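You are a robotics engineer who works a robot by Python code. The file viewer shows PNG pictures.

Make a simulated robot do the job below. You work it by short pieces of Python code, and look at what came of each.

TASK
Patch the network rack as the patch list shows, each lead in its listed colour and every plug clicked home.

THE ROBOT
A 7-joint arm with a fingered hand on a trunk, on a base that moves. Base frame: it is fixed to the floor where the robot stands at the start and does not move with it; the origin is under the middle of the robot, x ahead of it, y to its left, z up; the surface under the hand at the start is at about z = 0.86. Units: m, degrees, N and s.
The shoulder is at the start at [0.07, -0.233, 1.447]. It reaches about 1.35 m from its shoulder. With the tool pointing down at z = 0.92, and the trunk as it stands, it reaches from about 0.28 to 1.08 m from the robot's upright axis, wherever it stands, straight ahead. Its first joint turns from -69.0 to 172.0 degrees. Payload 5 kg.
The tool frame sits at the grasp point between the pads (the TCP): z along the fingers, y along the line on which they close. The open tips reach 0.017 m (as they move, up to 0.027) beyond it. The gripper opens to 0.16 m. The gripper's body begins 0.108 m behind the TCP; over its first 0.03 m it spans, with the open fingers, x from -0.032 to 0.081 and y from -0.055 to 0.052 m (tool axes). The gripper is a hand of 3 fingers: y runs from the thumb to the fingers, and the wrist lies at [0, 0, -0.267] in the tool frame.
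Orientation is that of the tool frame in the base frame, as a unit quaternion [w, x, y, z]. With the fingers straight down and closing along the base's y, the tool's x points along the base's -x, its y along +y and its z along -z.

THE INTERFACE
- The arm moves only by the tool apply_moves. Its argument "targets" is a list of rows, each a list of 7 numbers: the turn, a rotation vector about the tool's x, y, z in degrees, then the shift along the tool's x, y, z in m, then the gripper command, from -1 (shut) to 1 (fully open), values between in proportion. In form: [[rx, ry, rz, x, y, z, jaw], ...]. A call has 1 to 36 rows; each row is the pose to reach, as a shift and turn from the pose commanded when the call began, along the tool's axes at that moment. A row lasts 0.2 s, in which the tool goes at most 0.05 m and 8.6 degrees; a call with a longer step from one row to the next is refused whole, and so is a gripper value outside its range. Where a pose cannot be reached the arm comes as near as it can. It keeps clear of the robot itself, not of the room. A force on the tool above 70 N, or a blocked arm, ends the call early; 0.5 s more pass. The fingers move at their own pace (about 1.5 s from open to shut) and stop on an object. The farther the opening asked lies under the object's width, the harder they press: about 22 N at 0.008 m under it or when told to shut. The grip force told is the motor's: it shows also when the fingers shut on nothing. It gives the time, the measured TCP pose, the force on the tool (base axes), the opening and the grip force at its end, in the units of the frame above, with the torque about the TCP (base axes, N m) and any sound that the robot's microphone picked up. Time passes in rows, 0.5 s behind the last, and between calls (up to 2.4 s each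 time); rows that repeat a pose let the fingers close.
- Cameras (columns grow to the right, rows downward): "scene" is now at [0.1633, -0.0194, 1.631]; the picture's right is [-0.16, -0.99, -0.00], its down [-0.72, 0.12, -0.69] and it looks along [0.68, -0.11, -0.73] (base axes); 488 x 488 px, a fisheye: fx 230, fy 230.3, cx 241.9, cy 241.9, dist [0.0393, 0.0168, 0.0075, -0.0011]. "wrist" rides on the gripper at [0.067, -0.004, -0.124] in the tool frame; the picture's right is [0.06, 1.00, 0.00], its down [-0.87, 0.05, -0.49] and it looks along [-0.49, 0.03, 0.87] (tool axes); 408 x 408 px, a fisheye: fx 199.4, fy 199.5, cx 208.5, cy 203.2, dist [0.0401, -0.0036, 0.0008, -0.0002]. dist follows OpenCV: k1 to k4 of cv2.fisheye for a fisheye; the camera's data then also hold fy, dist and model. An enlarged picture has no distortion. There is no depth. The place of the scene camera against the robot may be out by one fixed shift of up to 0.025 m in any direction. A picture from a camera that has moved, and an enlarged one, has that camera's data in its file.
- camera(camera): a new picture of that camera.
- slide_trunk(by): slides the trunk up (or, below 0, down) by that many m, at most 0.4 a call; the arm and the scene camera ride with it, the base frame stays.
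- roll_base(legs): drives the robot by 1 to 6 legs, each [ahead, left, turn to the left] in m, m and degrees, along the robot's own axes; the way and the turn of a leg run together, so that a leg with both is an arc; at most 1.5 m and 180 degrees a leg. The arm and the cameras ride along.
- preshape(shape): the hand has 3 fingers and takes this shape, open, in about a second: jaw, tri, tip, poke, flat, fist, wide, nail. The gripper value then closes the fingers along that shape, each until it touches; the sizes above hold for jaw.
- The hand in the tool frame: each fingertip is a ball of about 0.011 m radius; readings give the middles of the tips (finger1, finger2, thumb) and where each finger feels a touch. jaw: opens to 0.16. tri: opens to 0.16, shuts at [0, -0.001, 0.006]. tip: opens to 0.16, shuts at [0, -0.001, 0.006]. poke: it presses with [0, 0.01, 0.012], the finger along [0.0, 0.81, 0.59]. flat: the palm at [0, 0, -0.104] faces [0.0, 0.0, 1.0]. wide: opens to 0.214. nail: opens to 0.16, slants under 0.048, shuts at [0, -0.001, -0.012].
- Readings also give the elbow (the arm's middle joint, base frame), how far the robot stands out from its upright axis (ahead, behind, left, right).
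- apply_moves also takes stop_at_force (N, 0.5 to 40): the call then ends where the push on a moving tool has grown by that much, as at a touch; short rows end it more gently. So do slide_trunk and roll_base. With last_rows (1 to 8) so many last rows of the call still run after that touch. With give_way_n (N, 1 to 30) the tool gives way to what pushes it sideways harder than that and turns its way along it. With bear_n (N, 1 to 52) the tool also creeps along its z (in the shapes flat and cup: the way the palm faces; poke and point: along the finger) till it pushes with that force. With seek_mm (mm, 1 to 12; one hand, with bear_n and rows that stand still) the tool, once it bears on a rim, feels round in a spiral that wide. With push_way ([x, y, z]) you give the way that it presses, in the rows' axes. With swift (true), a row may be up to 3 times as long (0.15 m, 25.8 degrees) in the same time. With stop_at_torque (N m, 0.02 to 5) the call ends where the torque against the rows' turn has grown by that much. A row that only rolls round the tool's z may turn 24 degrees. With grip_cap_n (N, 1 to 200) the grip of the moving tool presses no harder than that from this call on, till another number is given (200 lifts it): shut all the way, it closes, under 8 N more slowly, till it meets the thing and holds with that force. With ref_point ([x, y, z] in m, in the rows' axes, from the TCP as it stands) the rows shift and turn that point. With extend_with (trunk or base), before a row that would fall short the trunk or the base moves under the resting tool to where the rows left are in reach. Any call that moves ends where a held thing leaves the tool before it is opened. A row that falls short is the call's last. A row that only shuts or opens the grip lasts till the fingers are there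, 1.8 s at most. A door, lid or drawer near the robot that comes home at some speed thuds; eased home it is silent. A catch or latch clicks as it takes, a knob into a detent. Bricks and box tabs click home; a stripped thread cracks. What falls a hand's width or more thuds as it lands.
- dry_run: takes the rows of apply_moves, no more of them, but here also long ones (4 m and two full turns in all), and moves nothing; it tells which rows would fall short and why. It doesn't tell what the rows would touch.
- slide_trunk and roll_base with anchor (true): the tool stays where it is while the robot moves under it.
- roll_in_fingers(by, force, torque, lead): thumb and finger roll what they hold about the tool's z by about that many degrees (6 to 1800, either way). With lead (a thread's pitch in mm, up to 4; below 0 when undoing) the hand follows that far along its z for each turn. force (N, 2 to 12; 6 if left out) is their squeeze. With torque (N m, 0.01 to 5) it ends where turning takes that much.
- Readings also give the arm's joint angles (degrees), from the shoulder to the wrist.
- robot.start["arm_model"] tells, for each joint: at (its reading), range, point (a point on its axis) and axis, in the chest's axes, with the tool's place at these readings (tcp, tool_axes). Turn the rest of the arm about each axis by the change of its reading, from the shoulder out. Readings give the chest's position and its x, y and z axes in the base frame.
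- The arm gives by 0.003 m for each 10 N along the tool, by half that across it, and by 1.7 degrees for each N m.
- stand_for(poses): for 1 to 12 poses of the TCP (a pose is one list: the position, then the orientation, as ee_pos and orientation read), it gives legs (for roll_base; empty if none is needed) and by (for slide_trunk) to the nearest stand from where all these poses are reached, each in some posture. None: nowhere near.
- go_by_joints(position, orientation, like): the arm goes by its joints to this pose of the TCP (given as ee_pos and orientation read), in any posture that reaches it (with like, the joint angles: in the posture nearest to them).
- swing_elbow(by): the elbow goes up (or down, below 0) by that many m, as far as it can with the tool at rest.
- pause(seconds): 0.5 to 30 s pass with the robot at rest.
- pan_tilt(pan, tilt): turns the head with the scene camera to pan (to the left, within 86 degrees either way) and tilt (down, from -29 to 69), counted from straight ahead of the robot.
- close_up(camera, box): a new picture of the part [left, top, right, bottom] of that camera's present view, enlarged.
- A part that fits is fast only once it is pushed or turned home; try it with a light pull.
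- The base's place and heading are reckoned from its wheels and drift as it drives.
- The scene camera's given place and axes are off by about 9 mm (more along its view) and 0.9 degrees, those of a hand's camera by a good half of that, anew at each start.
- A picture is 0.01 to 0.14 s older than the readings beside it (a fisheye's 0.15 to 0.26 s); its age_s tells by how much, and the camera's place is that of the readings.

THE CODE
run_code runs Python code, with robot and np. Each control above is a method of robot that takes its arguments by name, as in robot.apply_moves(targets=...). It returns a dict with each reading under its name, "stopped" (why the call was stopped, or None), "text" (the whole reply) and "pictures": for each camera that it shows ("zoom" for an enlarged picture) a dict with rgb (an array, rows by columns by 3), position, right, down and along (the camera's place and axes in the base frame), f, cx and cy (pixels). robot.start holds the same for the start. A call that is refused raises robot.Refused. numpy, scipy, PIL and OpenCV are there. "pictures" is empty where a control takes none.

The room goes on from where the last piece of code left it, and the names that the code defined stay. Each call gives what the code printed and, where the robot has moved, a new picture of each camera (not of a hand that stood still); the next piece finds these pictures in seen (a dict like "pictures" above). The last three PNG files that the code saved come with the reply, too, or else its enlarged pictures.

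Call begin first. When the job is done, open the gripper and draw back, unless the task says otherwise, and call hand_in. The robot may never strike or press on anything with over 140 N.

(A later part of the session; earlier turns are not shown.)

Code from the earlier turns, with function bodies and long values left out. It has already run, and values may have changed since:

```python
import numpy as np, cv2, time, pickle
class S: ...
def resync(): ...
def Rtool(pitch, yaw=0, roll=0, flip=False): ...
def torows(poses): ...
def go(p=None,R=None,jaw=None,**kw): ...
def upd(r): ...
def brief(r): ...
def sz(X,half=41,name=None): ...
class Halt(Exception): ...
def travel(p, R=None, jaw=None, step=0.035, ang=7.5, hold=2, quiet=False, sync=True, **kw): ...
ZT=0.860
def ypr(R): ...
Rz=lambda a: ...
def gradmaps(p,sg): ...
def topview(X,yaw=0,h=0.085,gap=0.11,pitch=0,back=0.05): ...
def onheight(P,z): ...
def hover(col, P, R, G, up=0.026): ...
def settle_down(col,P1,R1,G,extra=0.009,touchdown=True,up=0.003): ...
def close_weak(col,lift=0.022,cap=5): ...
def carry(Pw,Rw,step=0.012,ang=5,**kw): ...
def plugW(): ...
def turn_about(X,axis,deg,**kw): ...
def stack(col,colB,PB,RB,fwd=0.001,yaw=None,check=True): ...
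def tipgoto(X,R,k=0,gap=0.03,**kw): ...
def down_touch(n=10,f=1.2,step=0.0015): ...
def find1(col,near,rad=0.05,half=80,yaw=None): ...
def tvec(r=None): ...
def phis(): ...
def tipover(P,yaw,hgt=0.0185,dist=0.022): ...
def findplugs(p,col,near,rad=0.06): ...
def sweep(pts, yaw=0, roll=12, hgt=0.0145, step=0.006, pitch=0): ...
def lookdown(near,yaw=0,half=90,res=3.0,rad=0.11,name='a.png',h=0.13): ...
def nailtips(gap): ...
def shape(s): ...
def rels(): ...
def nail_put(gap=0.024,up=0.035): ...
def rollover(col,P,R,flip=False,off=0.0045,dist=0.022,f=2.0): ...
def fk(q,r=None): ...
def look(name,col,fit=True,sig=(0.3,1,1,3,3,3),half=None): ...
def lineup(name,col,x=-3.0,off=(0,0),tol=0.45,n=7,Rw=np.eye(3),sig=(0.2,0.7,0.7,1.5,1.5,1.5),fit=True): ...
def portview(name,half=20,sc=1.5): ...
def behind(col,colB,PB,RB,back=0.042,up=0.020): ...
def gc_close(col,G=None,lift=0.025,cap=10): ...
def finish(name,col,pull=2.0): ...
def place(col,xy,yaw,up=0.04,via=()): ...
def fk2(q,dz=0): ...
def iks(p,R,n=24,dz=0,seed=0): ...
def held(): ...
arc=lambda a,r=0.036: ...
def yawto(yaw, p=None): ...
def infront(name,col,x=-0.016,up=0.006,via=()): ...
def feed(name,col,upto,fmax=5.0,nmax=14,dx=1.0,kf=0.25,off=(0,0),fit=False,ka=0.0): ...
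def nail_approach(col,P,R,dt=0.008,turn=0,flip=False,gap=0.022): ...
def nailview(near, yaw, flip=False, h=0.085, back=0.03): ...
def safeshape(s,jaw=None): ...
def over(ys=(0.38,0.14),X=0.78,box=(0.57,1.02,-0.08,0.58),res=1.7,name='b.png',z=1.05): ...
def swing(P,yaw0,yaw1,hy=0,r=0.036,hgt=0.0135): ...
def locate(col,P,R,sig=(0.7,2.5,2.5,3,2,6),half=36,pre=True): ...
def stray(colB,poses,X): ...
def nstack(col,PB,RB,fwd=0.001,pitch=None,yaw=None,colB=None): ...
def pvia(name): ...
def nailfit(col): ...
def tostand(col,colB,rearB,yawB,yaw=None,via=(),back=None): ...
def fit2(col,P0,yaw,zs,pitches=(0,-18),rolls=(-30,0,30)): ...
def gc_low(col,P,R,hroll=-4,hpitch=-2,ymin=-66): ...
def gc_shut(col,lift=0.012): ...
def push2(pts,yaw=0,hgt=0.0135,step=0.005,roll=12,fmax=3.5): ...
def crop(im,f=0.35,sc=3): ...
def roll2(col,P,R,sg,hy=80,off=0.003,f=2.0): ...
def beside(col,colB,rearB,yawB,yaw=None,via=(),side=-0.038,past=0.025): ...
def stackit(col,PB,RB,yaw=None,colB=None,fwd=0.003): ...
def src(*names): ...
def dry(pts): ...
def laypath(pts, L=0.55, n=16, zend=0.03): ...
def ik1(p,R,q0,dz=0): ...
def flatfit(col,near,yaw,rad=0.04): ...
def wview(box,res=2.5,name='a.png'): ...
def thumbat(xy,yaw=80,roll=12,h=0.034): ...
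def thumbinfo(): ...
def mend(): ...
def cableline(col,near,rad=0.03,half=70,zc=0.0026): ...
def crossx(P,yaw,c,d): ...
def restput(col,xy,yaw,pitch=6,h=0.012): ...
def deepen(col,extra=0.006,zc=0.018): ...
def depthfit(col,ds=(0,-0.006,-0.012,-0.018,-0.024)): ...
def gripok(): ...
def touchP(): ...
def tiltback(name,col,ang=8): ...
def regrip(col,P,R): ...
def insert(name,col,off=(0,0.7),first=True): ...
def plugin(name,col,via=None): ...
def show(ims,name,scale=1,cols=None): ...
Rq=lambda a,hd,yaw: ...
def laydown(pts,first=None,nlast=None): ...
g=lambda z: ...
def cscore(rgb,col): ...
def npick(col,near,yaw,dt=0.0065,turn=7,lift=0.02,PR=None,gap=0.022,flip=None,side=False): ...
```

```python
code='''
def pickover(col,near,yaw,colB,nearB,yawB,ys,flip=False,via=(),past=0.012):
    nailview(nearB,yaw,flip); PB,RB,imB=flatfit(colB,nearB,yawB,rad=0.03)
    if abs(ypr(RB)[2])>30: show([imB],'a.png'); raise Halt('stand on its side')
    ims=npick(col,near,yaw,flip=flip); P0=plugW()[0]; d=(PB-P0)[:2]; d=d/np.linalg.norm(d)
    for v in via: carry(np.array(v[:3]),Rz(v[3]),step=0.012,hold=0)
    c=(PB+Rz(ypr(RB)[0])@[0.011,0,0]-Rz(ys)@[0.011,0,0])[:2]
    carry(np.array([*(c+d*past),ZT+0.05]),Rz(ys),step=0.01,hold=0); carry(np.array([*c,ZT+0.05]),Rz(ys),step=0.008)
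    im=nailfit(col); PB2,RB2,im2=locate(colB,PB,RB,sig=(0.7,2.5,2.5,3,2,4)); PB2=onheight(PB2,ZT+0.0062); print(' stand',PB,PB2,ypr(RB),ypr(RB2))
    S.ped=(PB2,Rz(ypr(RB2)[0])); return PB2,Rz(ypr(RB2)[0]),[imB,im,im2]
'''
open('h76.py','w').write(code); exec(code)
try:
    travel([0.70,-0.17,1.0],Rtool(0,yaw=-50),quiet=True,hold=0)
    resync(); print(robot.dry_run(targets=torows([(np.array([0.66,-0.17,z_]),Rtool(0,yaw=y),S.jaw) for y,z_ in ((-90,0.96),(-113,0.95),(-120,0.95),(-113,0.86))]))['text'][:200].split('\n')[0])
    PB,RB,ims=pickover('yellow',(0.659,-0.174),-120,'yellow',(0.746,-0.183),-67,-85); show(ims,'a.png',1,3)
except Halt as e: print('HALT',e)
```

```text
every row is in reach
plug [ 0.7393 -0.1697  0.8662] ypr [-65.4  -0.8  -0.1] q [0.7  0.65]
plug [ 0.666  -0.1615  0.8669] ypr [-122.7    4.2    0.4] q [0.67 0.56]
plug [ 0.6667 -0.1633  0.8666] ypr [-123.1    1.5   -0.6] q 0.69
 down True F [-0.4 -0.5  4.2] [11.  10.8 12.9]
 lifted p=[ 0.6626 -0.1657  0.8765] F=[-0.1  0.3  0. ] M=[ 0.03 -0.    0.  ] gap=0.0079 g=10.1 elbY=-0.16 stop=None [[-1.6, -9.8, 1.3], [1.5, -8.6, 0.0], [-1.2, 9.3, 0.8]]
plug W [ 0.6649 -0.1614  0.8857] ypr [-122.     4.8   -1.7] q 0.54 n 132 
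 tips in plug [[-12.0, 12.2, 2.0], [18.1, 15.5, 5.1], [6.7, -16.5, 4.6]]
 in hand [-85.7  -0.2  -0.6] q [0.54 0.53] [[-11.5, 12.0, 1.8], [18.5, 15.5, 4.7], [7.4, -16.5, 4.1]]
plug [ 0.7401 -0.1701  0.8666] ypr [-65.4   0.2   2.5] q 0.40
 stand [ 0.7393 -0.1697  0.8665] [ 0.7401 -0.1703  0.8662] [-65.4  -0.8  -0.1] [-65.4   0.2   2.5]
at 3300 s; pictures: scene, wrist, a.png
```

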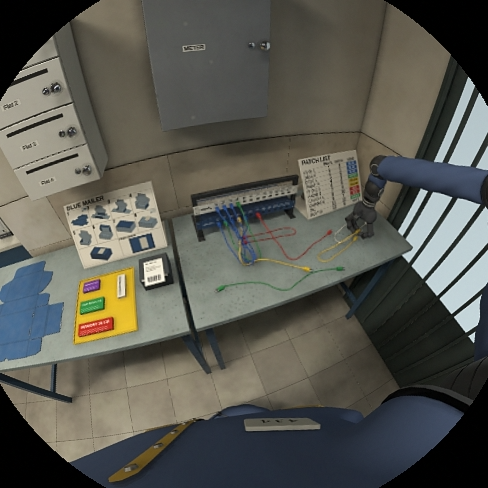

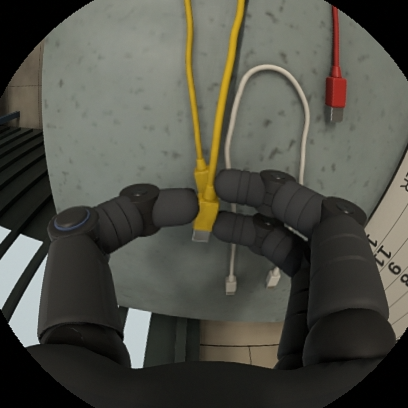

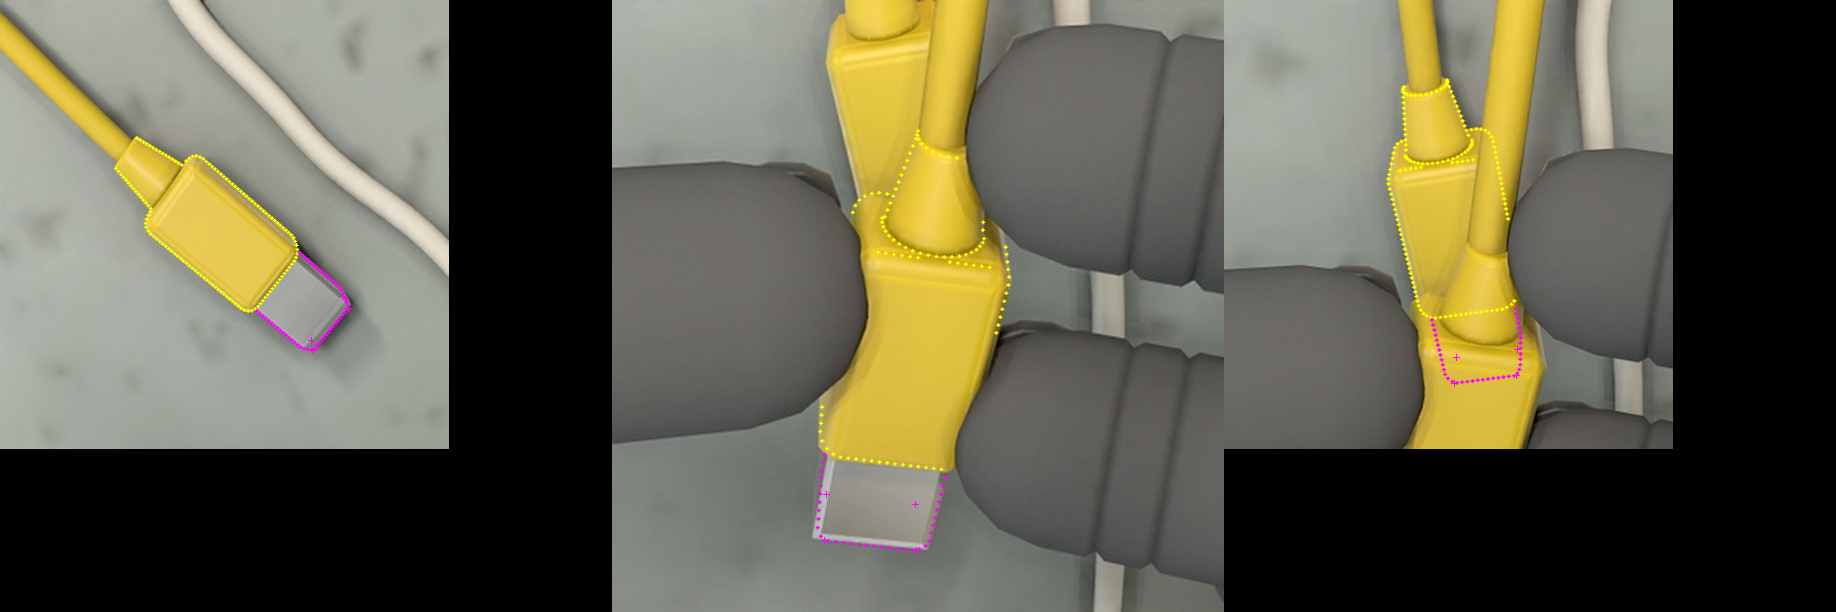

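```python
try:
    P,R,ims=nstack('yellow',PB,RB,fwd=0.0,yaw=-84,pitch=0)
    if abs(ypr(R)[2])<12 and S.q>0.4: ims+=regrip('yellow',P,R)
    show(ims,'a.png',1.0,4)
except Halt as e: print('HALT',e)
```

```text
down True F [-0.1 -0.   1.6] plug [-1.4 -0.8  1.8]
plug [ 0.7447 -0.1702  0.8786] ypr [-88.7   1.4   0.2] q 0.59
plug [ 0.7448 -0.1703  0.8784] ypr [-88.7   1.2   0.3] q 0.60
 on top [ 1.2 -1.   0.4]
plug [ 0.7443 -0.1707  0.879 ] ypr [-88.7  -0.7   0.1] q 0.52
 hover shift [-0.  -0.6  1.1]
 tips [[-6.5, 15.4, 5.4], [5.3, -24.6, 3.4]] mend [-1.1  2.4 -4. ] F [ 0.1 -0.1 -0.1] [] q 0.52
plug W [ 0.7441 -0.1708  0.8794] ypr [-88.2  -0.6   0.4] q 0.56 n 150 
 tips in plug [[-8.1, 19.5, 0.9], [11.5, 13.5, 22.0], [3.2, -20.7, -0.4]]
 F [ 0.1 -0.   0.5] []
at 3322 s; pictures: scene, wrist, a.png
```

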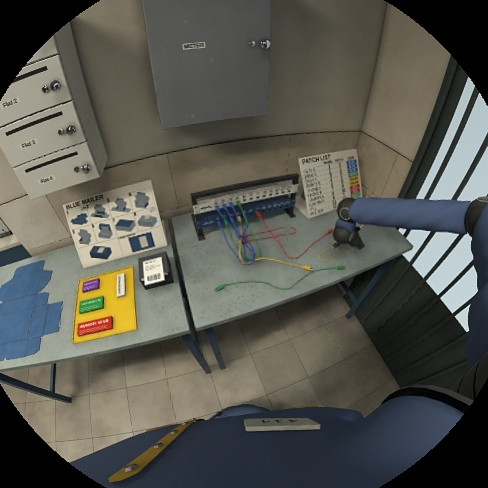

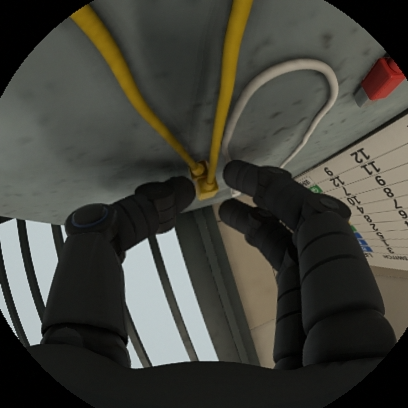

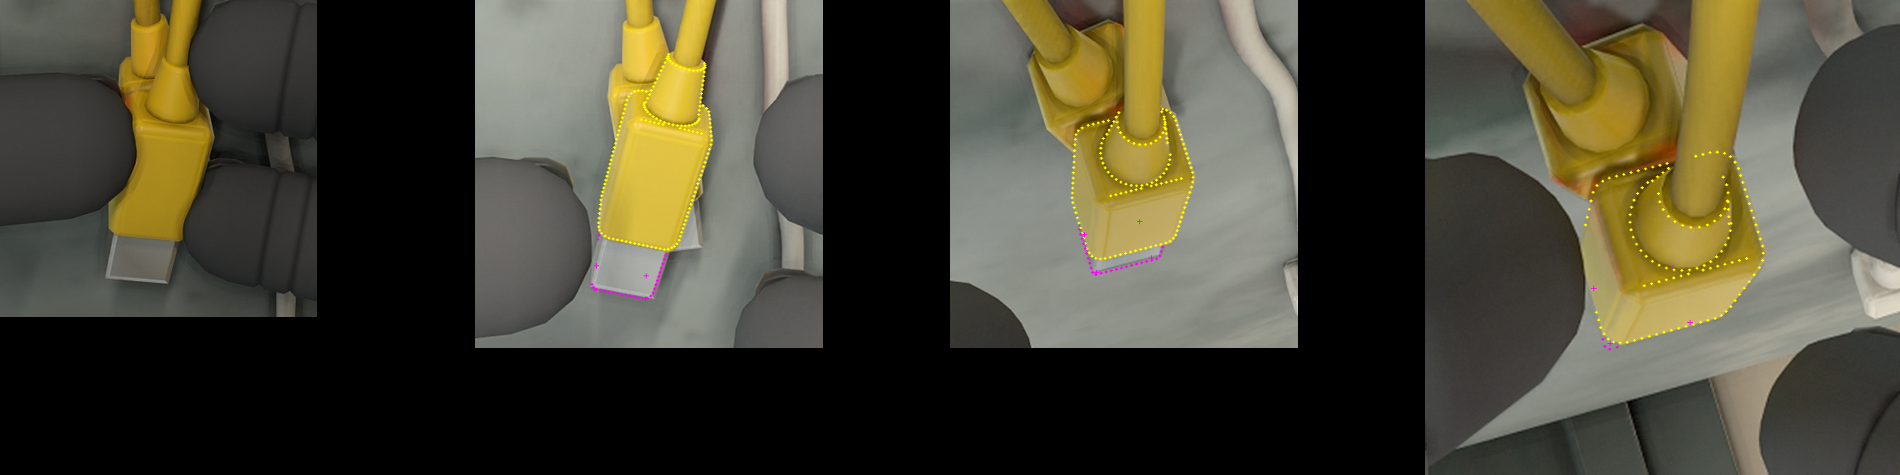

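```python
print(S.r['trunk travel left (down, up)'])
try:
    res=plugin('S8','yellow',via=[(0.78,-0.13,0.94,-70),(0.85,-0.04,0.96,-35),(0.885,0.06,0.96,-5),(0.90,0.13,0.955,0)])
except Halt as e: print('HALT',e)
```

```text
[-0.824, 0.116]
 before [[-6.1, 18.4, 0.7], [13.6, 12.3, 21.8], [5.3, -21.7, -0.7]]
 shut p=[ 0.7397 -0.1707  0.887 ] F=[ 0.1 -0.1  0.6] M=[0.02 0.01 0.01] gap=0.0032 g=7.2 elbY=-0.13 stop=None [[-5.3, -5.1, 2.4], [6.4, -3.1, 11.9], [2.5, 7.4, 3.0]]
plug W [ 0.746  -0.1705  0.8786] ypr [-88.4  -0.1  -4.2] q 0.57 n 68 
 tips in plug [[-5.2, 12.4, -0.9], [12.4, -5.0, 19.2], [4.6, -15.6, 1.1]]
 lifted p=[ 0.7413 -0.1715  0.9127] F=[ 0.2  0.2 -0.1] M=[-0.02  0.    0.02] gap=0.0024 g=10.6 elbY=-0.14 stop=None [[-5.3, -5.9, 1.8], [6.5, -4.1, 10.9], [2.7, 7.6, 3.6]]
plug W [ 0.7478 -0.1715  0.9043] ypr [-90.    0.2  -6.4] q 0.56 n 74 
 tips in plug [[-6.2, 12.7, -0.6], [12.2, -5.7, 18.9], [4.7, -15.7, 0.4]]
 front [-14.1   0.6  -0. ] [ 1.3 -0.3 -2.3] p=[0.949  0.1937 0.936 ] F=[-0.   0.  -0.3] M=[-0.01 -0.01  0.03] gap=0.0016 g=10.0 elbY=-0.12 stop=None [[-4.8, -6.4, 2.8], [6.0, -3.5, 9.4], [2.4, 7.8, 3.6]] q 0.62
  line [-14.1   0.8  -0. ] [ 1.5 -0.4 -3.1] F [-0.   0.  -0.3] reg 18 q 0.63
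  line [-5.5  0.3  1.2] [-0.5 -0.1 -0.6] F [ 0.1  0.2 -0.1] reg 19 q 0.63
  line [-5.5  0.4  0.4]
  line [-5.4  1.  -0.8] [ 0.2  2.1 -0.9] F [ 0.2 -0.5 -0.2] reg 19 q 0.63
  line [-1.6  0.3  0.4] [ 0.4  0.9 -0.2] F [ 0.   0.5 -0.2] reg 11 q 0.64
  line [-2.9  0.3  0.7] [ 0.7  0.9 -0.5] F [-0.1 -0.1  0.1] reg 11 q 0.62
  feed mm/N -2.0/0.1 -1.3/0.1 -0.4/0.1 0.8/0.3 1.4/1.1 2.2/1.9 2.5/3.8 3.5/4.6 4.8/3.4 4.8/3.1 6.1/5.4 -> deep nose [6.1 0.8 0.6] [1.  0.9 0.7] F [-5.4 -0.3  0.6] []
  feed mm/N 6.7/7.3 7.8/8.9 8.3/11.5 8.4/12.6 12.3/9.1 -> snap nose [12.3  0.9  0.3] [0.5 1.4 1. ] F [-9.1  0.1 -0.4] ['heard: snap']
 pull 2.1 N nose [11.5  0.4  0.4] after 4 steps []
plug [0.9749 0.2014 0.9293] ypr [1.3 0.5 0.2] q 0.70
 seated rear [-25.1  -0.5   0.8] [-0.   0.   0.2]
done
at 3366 s; pictures: scene, wrist, a.png
```

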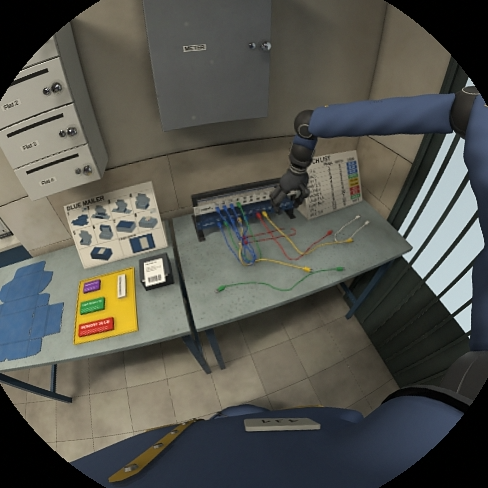

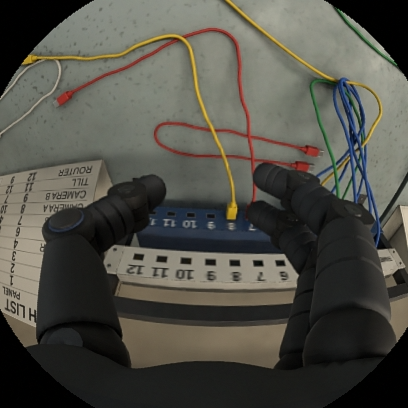

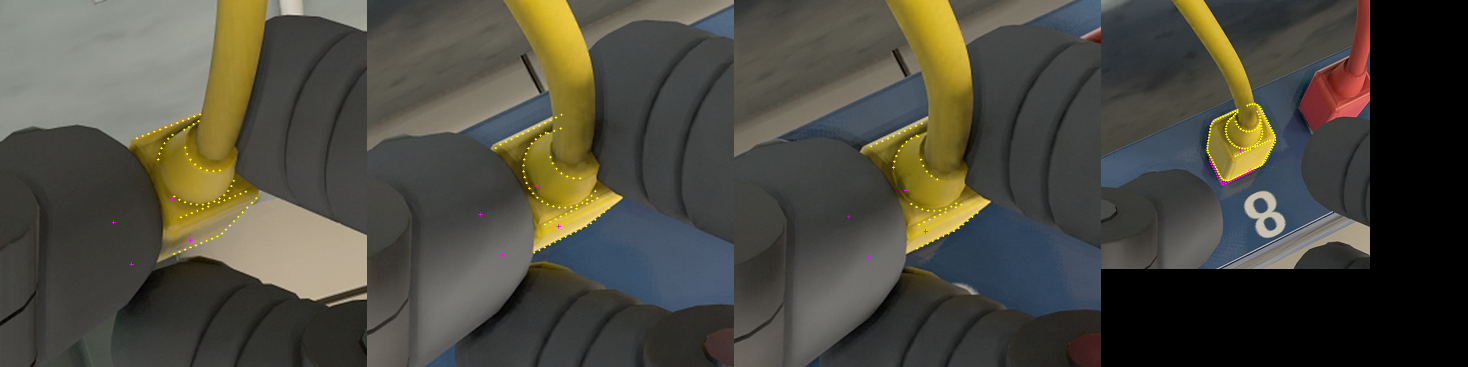

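```python
code='''
def trunkup(left=0.04):
    d=S.r['trunk travel left (down, up)'][1]-left
    if abs(d)>0.02: upd(robot.slide_trunk(by=float(d),anchor=True)); resync()
'''
open('h77.py','w').write(code); exec(code)
trunkup()
im=over(ys=(0.24,0.02,-0.18),X=0.77,box=(0.57,1.0,-0.40,0.52),res=2.0,z=1.10)
```

```text
at 3373 s; pictures: scene, wrist, b.png
```

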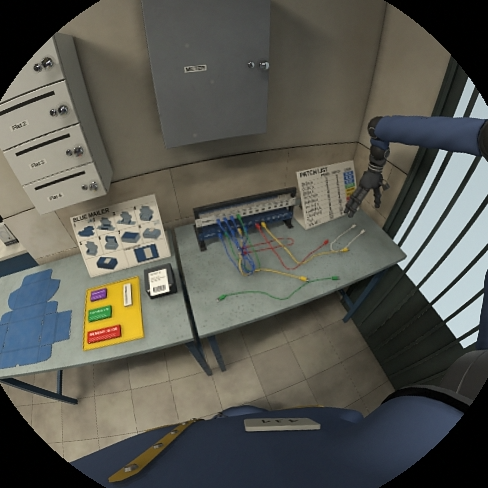

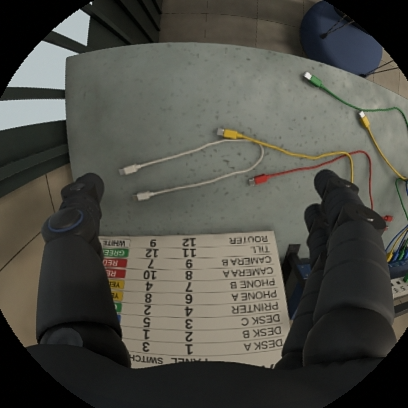

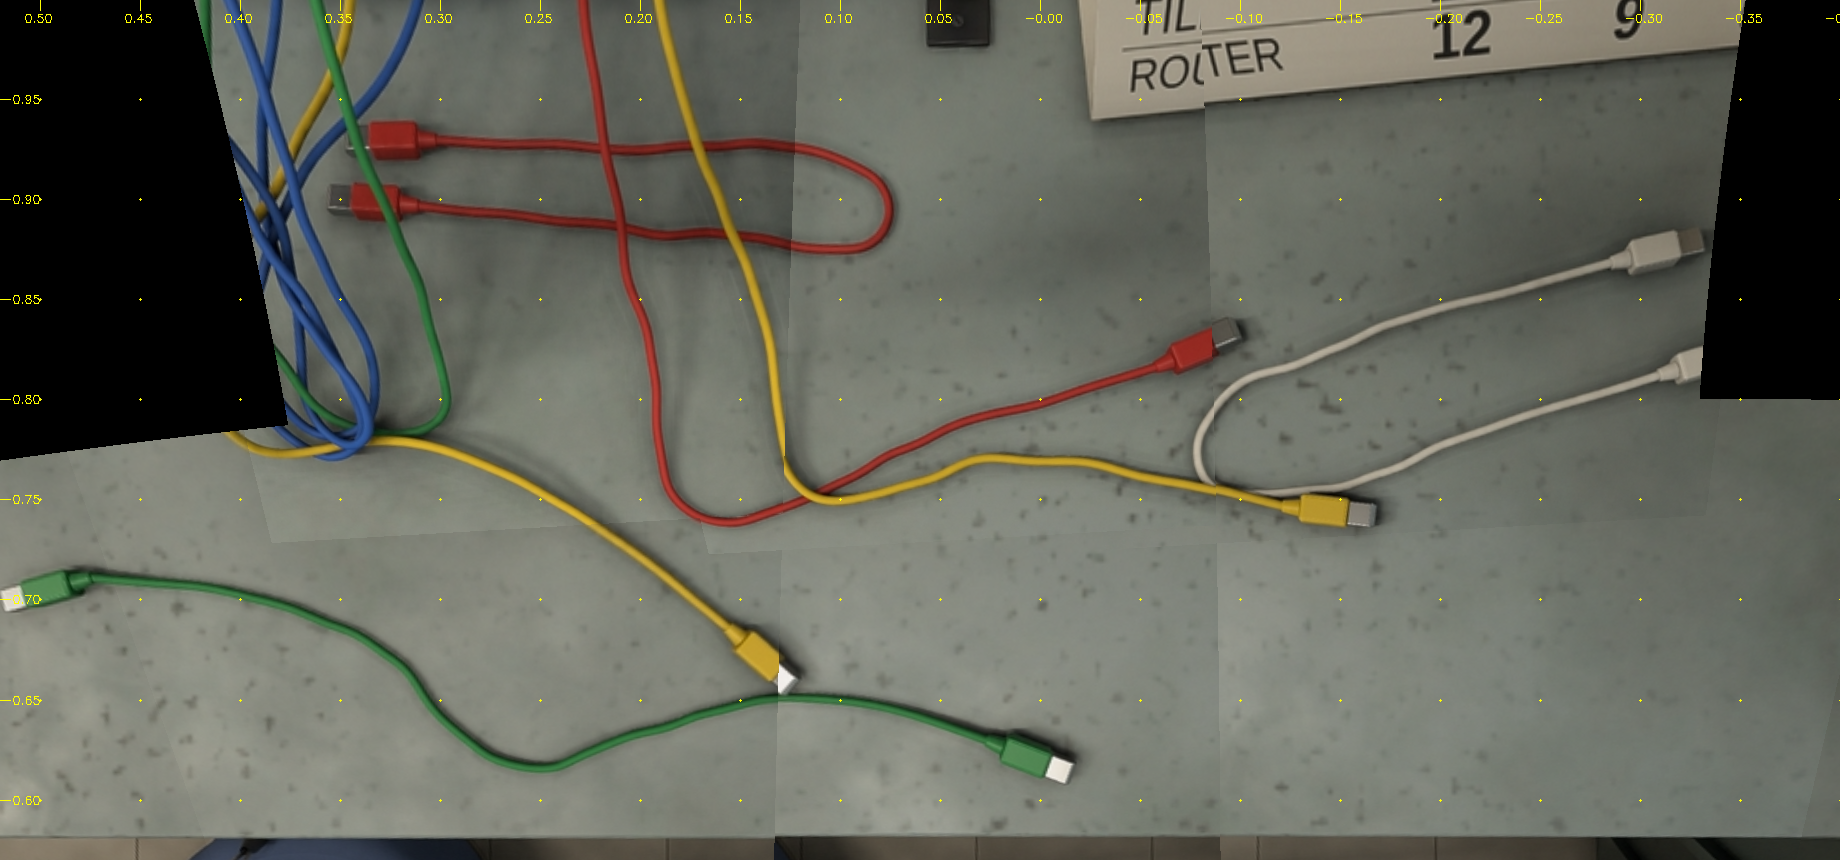

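```python
try:
    push2([(0.748,-0.188),(0.775,-0.170),(0.803,-0.145)],yaw=80,hgt=0.013,step=0.005)
    ims=npick('green',(0.622,0.006),-110,flip=False)
    P,R,im=place('green',(0.672,-0.118),-90,up=0.022,via=[(0.645,-0.05,ZT+0.03,-98),(0.675,-0.135,ZT+0.03,-88)])
    im=over(ys=(0.20,-0.08),X=0.75,box=(0.57,0.95,-0.36,0.45),res=2.3,z=1.10)
except Halt as e: print('HALT',e)
```

```text
push [-0.5 -0.5  0.6] [ 0.8039 -0.1441  0.8737] [ 0.1 -0.1  0.5] None
plug [0.628  0.0197 0.8665] ypr [-110.7    0.6    0.8] q [0.66 0.55]
plug [0.6289 0.0197 0.8675] ypr [-110.6    4.1   -0.5] q 0.60
 down True F [ 1.  -0.1  2.3] [10.9 10.5 12.6]
 lifted p=[0.6267 0.0139 0.878 ] F=[ 0.3  0.1 -0.1] M=[-0.03  0.02  0.01] gap=0.0069 g=9.9 elbY=-0.15 stop=None [[-0.2, -8.2, 3.1], [0.7, -9.4, 0.2], [-1.7, 8.5, 1.5]]
plug W [0.629  0.0201 0.8864] ypr [-110.2    2.4   -0.3] q 0.52 n 118 
 tips in plug [[-10.2, 11.1, 3.8], [19.7, 15.4, 4.7], [8.1, -15.6, 5.2]]
plug [ 0.6696 -0.1192  0.8677] ypr [-91.2   4.2  -0.1] q 0.56
at 3440 s; pictures: scene, wrist, b.png
```

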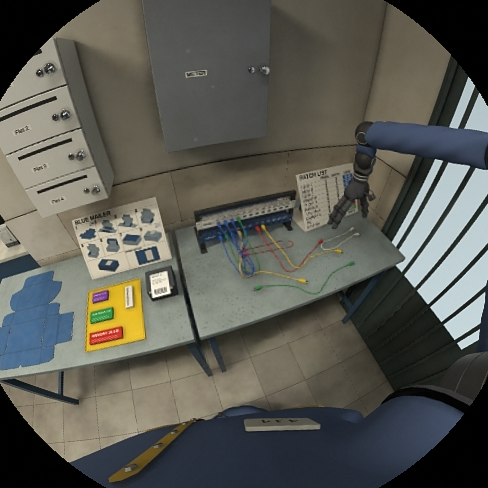

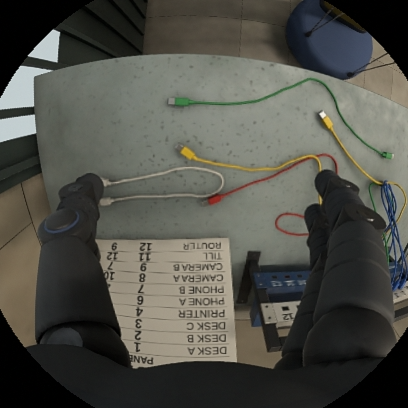

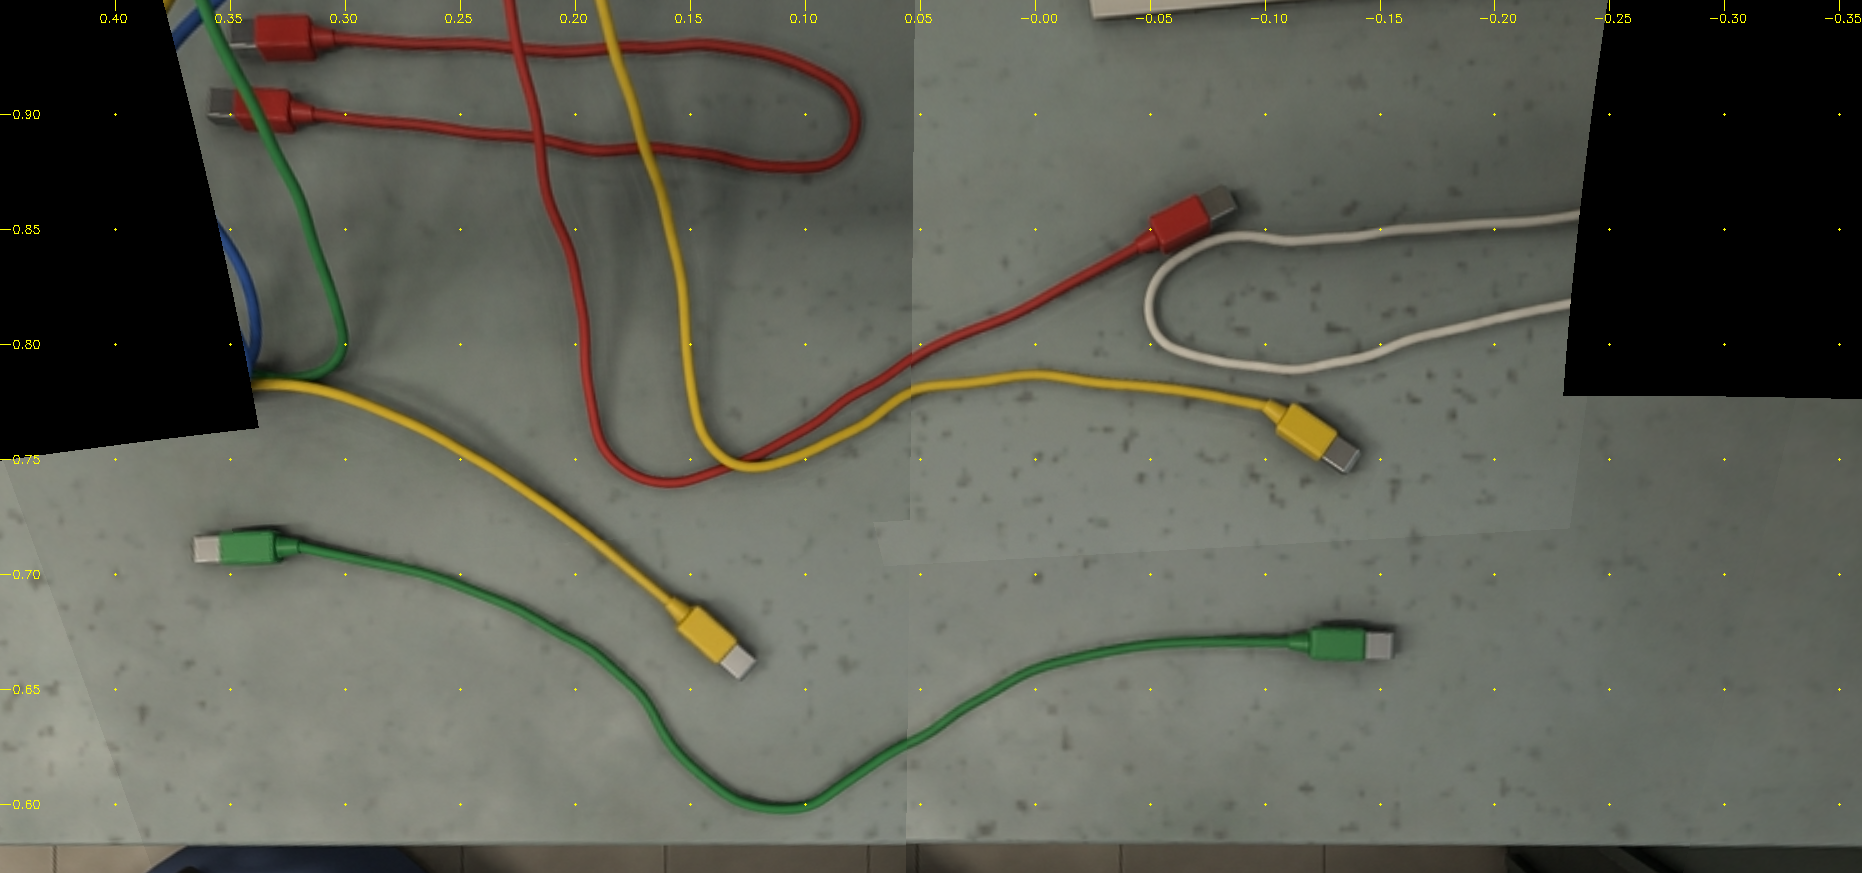

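```python
try:
    push2([(0.800,-0.022),(0.783,-0.045),(0.762,-0.072),(0.749,-0.088)],yaw=80,hgt=0.0125,step=0.004)
    im=lookdown((0.77,-0.06),rad=0.115)
except Halt as e: print('HALT',e)
```

```text
push [ 0.5 -0.2  0.2] [ 0.7507 -0.0892  0.8714] [ 0.3 -0.1  0.1] None
at 3460 s; pictures: scene, wrist, a.png
```

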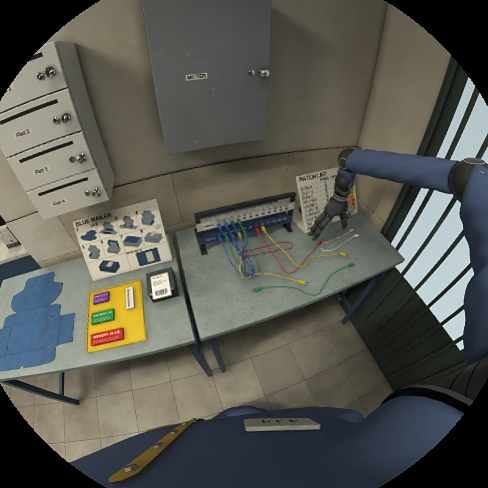

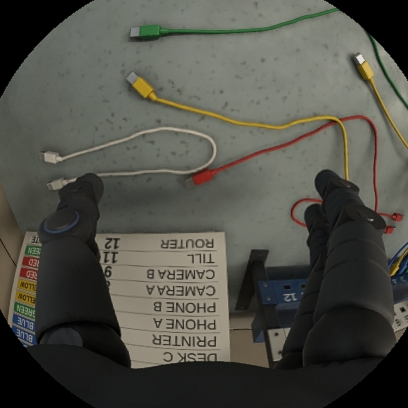

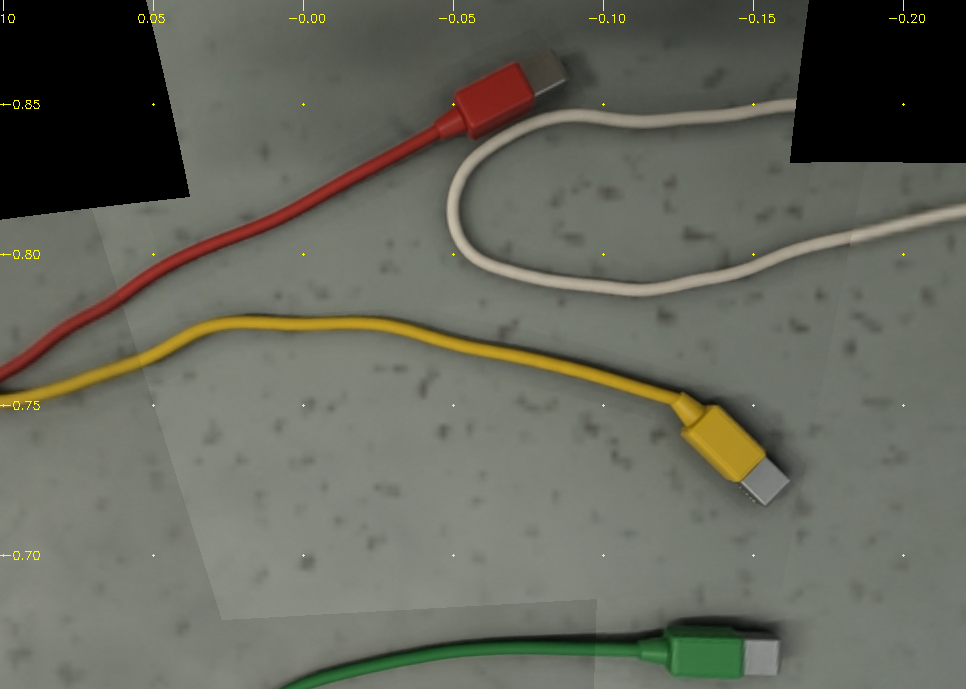

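```python
code='''
def yawto(yaw,p=None):
    # turns the upright hand to this heading by the way that joint 7 allows
    cur=ypr(S.R@Rtool(0).T)[0]; cur=cur+360 if cur<-150 else cur; yaw=(yaw+145)%360-145
    n=int(abs(yaw-cur)//100); p0=S.p.copy(); p=p0 if p is None else np.array(p)
    for k in range(1,n+1): travel(p0+(p-p0)*k/(n+1),Rtool(0,yaw=cur+(yaw-cur)*k/(n+1)),quiet=True,hold=0)
'''
open('h78.py','w').write(code); exec(code)
try:
    travel([0.75,-0.13,1.0],Rtool(0,yaw=-60),quiet=True,hold=0)
    resync(); t=robot.dry_run(targets=torows([(np.array([0.735,-0.145,z_]),Rtool(0,yaw=y),S.jaw) for y,z_ in ((-100,0.96),(-137,0.95),(-130,0.86))]))['text'][:200].split('\n')[0]; print(t)
    if 'every' not in t: raise Halt('reach')
    PB,RB,ims=pickover('yellow',(0.737,-0.139),-137,'red',(0.851,-0.063),-63,-72,via=[(0.78,-0.06,0.98,-100),(0.82,0.03,1.09,-70),(0.83,0.08,1.11,-60),(0.838,0.01,1.03,-65),(0.845,-0.04,0.95,-70)],past=0.005); show(ims+[sz([0.8,0.05,0.87],50)],'a.png',1,4)
except Halt as e: print('HALT',e)
```

```text
every row is in reach
plug [ 0.8449 -0.0519  0.8666] ypr [-62.6   0.1   1.3] q [0.66 0.6 ]
plug [ 0.7487 -0.1284  0.8657] ypr [-134.2   -0.2   -0.6] q [0.68 0.56]
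plug [ 0.7475 -0.1296  0.8667] ypr [-134.2   -2.3   -0.8] q 0.70
 down True F [ 0.1 -0.2  2.1] [11.2 10.4 11.4]
 lifted p=[ 0.7442 -0.1331  0.8779] F=[-0.2 -0.2 -0. ] M=[-0.01  0.03  0.02] gap=0.0081 g=9.9 elbY=-0.12 stop=None [[-0.3, -7.3, 2.1], [1.4, -7.8, -0.3], [-2.9, 10.2, 0.9]]
plug W [ 0.7496 -0.1279  0.8862] ypr [-132.7    2.3   -1.2] q 0.56 n 116 
 tips in plug [[-9.3, 10.9, 3.4], [21.1, 15.1, 4.7], [8.2, -17.2, 5.2]]
 in hand [-72.2  -1.   -0.7] q [0.6  0.59] [[-9.1, 10.8, 3.9], [21.3, 15.1, 4.7], [8.6, -17.3, 5.0]]
plug [ 0.8454 -0.0514  0.8662] ypr [-63.2  -0.7   1. ] q 0.47
 stand [ 0.8448 -0.0519  0.8665] [ 0.8454 -0.0514  0.8662] [-62.6   0.1   1.3] [-63.2  -0.7   1. ]
at 3501 s; pictures: scene, wrist, a.png
```

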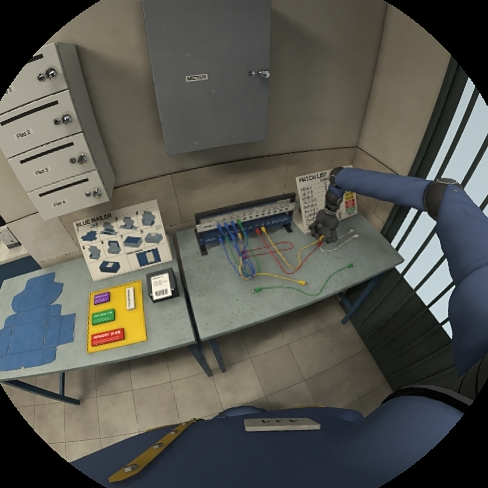

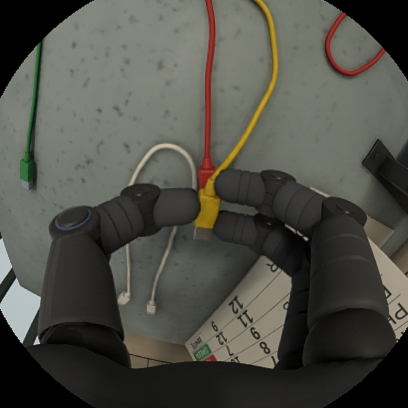

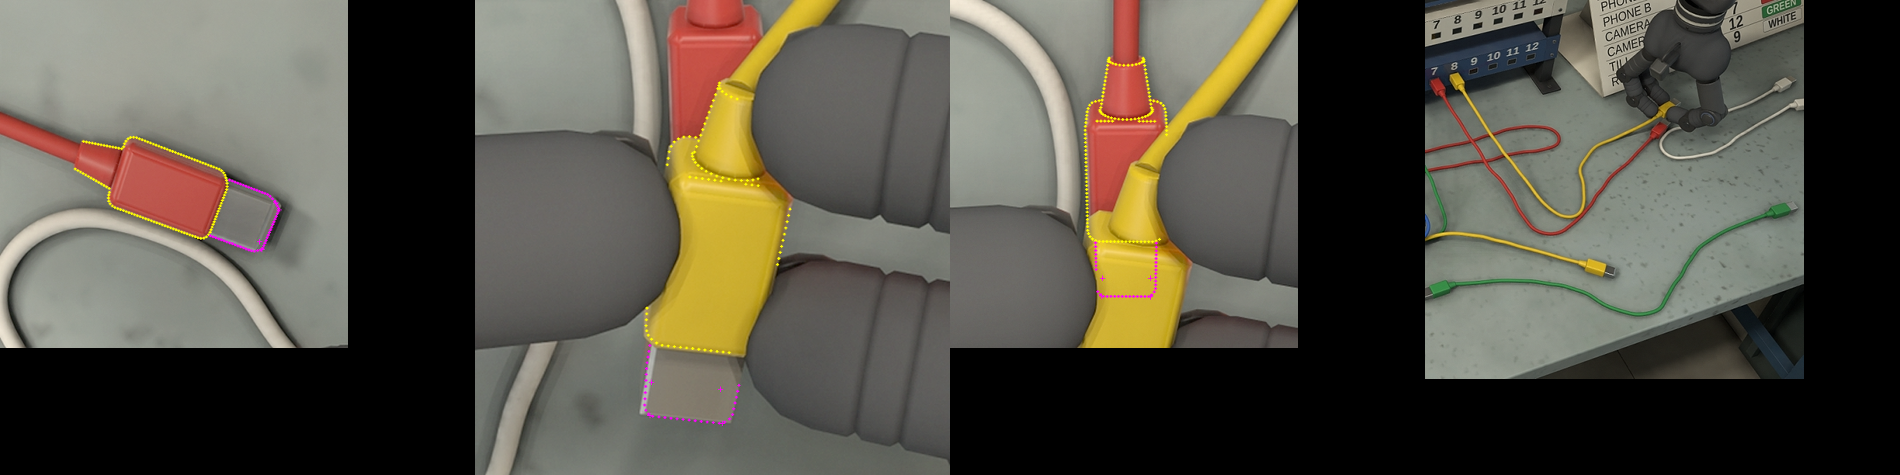

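```python
try:
    for v in [(0.82,0.03,1.10,-72),(0.79,0.22,1.24,-70),(0.745,0.24,1.18,-70),(0.735,0.15,1.09,-72),(0.775,0.05,0.99,-66),(0.825,-0.02,0.93,-64),(0.845,-0.051,0.91,-66)]: carry(np.array(v[:3]),Rz(v[3]),step=0.015,hold=0)
    go(hold=2,quiet=True); im=nailfit('yellow')
    PB,RB,im2=locate('red',PB,RB,sig=(0.7,3,3,3,2,4)); PB=onheight(PB,ZT+0.0062); RB=Rz(ypr(RB)[0])
    show([im,im2,sz([0.8,0.05,0.87],50)],'a.png',1,3)
except Halt as e: print('HALT',e)
```

```text
in hand [-65.6  -1.2   0.2] q [0.57 0.58] [[-9.1, 10.6, 4.5], [21.4, 14.9, 4.7], [8.6, -17.4, 5.5]]
plug [ 0.8461 -0.0519  0.8656] ypr [-62.8   1.1   0.9] q 0.47
at 3525 s; pictures: scene, wrist, a.png
```

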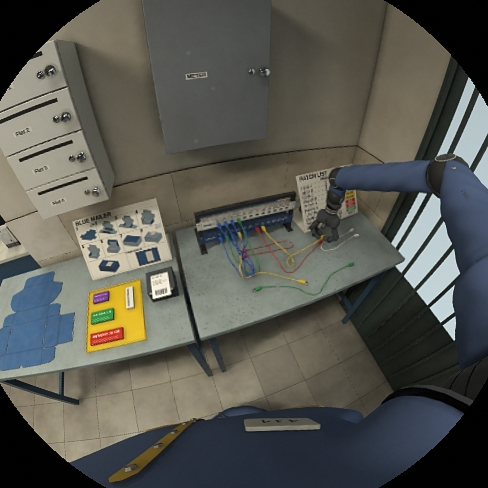

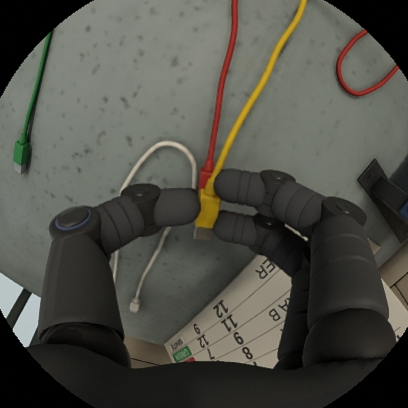

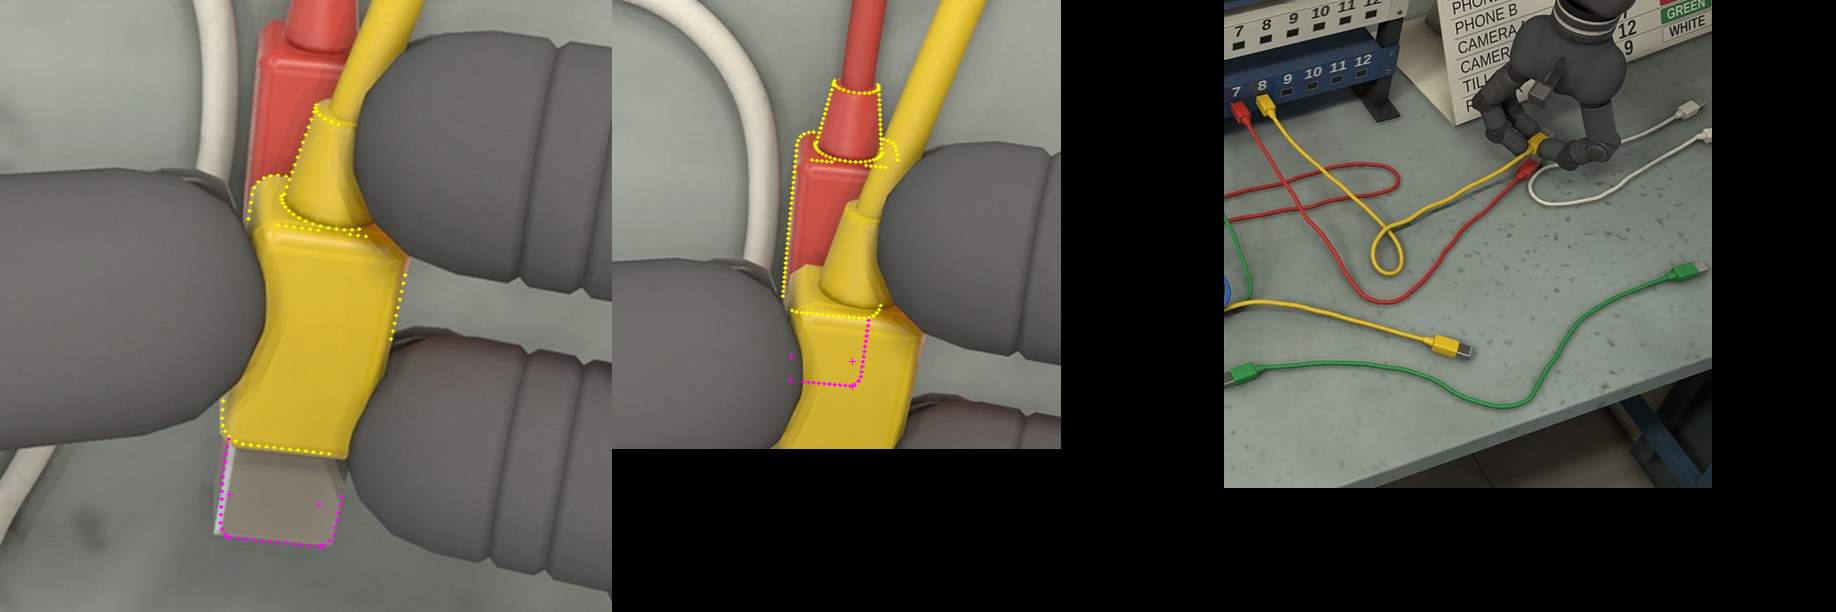

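```python
try:
    for v in [(0.825,-0.02,0.94,-64),(0.775,0.05,0.99,-66),(0.735,0.15,1.09,-72),(0.745,0.24,1.18,-70),(0.79,0.22,1.26,-70)]: carry(np.array(v[:3]),Rz(v[3]),step=0.015,hold=0)
    go(hold=2,quiet=True); a=sz([0.82,0.18,1.0],60)
    for v in [(0.84,0.15,1.20,-60),(0.86,0.10,1.10,-60),(0.86,0.05,1.01,-65),(0.85,0.0,0.94,-70),(0.845,-0.051,0.91,-74)]: carry(np.array(v[:3]),Rz(v[3]),step=0.015,hold=0)
    go(hold=2,quiet=True); im=nailfit('yellow')
    PB,RB,im2=locate('red',PB,RB,sig=(0.7,3,3,3,2,4)); PB=onheight(PB,ZT+0.0062); RB=Rz(ypr(RB)[0])
    show([a,im,im2,sz([0.8,0.05,0.87],50)],'a.png',1,4)
except Halt as e: print('HALT',e)
```

```text
in hand [-74.2  -0.6  -1.6] q [0.59 0.58] [[-9.0, 10.5, 5.0], [21.5, 14.8, 5.0], [8.6, -17.6, 5.2]]
plug [ 0.8436 -0.047   0.8665] ypr [-65.1   3.8   1.7] q 0.37
at 3548 s; pictures: scene, wrist, a.png
```

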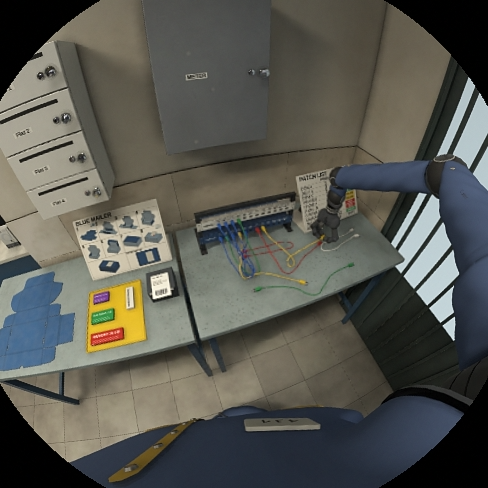

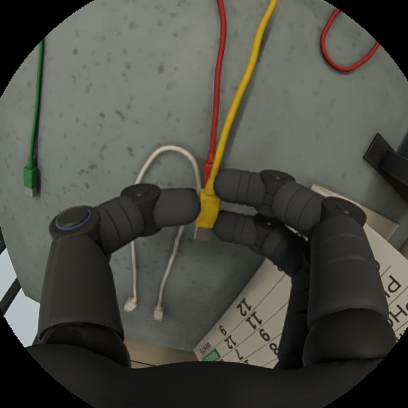

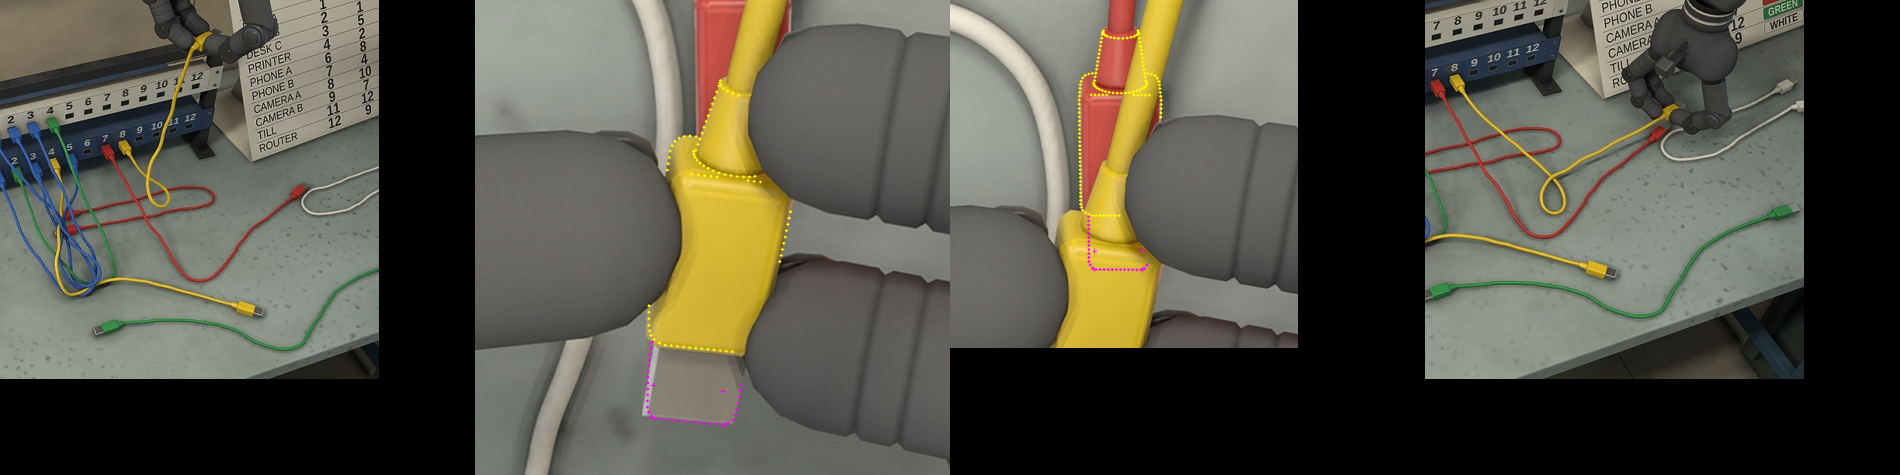

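```python
try:
    carry(np.array([0.826,-0.056,ZT+0.055]),Rz(-74),step=0.008)
    PB,RB,im2=locate('red',PB,RB,sig=(0.7,2,2,3,2,3)); PB=onheight(PB,ZT+0.0062); RB=Rz(ypr(RB)[0]); print(PB)
    carry(np.array([PB[0],PB[1],ZT+0.04]),Rz(-74),step=0.008,hold=0)
    P,R,ims=nstack('yellow',PB,RB,fwd=0.002,yaw=-74,pitch=0); ims=[im2]+ims
    if abs(ypr(R)[2])<12 and S.q>0.4: ims+=regrip('yellow',P,R)
    show(ims,'a.png',1.0,3)
except Halt as e: print('HALT',e)
```

```text
plug [ 0.8437 -0.0456  0.8657] ypr [-65.6   1.6   0.1] q 0.54
[ 0.8436 -0.0455  0.8662]
 down True F [-0.7 -0.2  2. ] plug [0.8 0.5 1.6]
plug [ 0.8473 -0.0459  0.8782] ypr [-82.2   1.5  -1.6] q 0.62
plug [ 0.8473 -0.0458  0.8783] ypr [-82.3   1.6  -1.8] q 0.64
 on top [1.6 1.  0.3]
plug [ 0.846  -0.045   0.8769] ypr [-83.2  -0.4  -0.5] q 0.53
 hover shift [ 0.  -0.9 -1.5]
 tips [[-9.2, 17.6, 5.3], [2.0, -25.1, 2.9]] mend [ 1.8  1.5 -3.7] F [ 0.3 -0.1  0.2] [] q 0.55
plug W [ 0.8472 -0.0466  0.8789] ypr [-82.4  -0.5  -0.1] q 0.56 n 160 
 tips in plug [[-7.1, 18.9, 1.5], [11.6, 11.4, 23.5], [4.3, -23.7, -0.5]]
 F [-0.1  0.2  0.1] []
at 3574 s; pictures: scene, wrist, a.png
```

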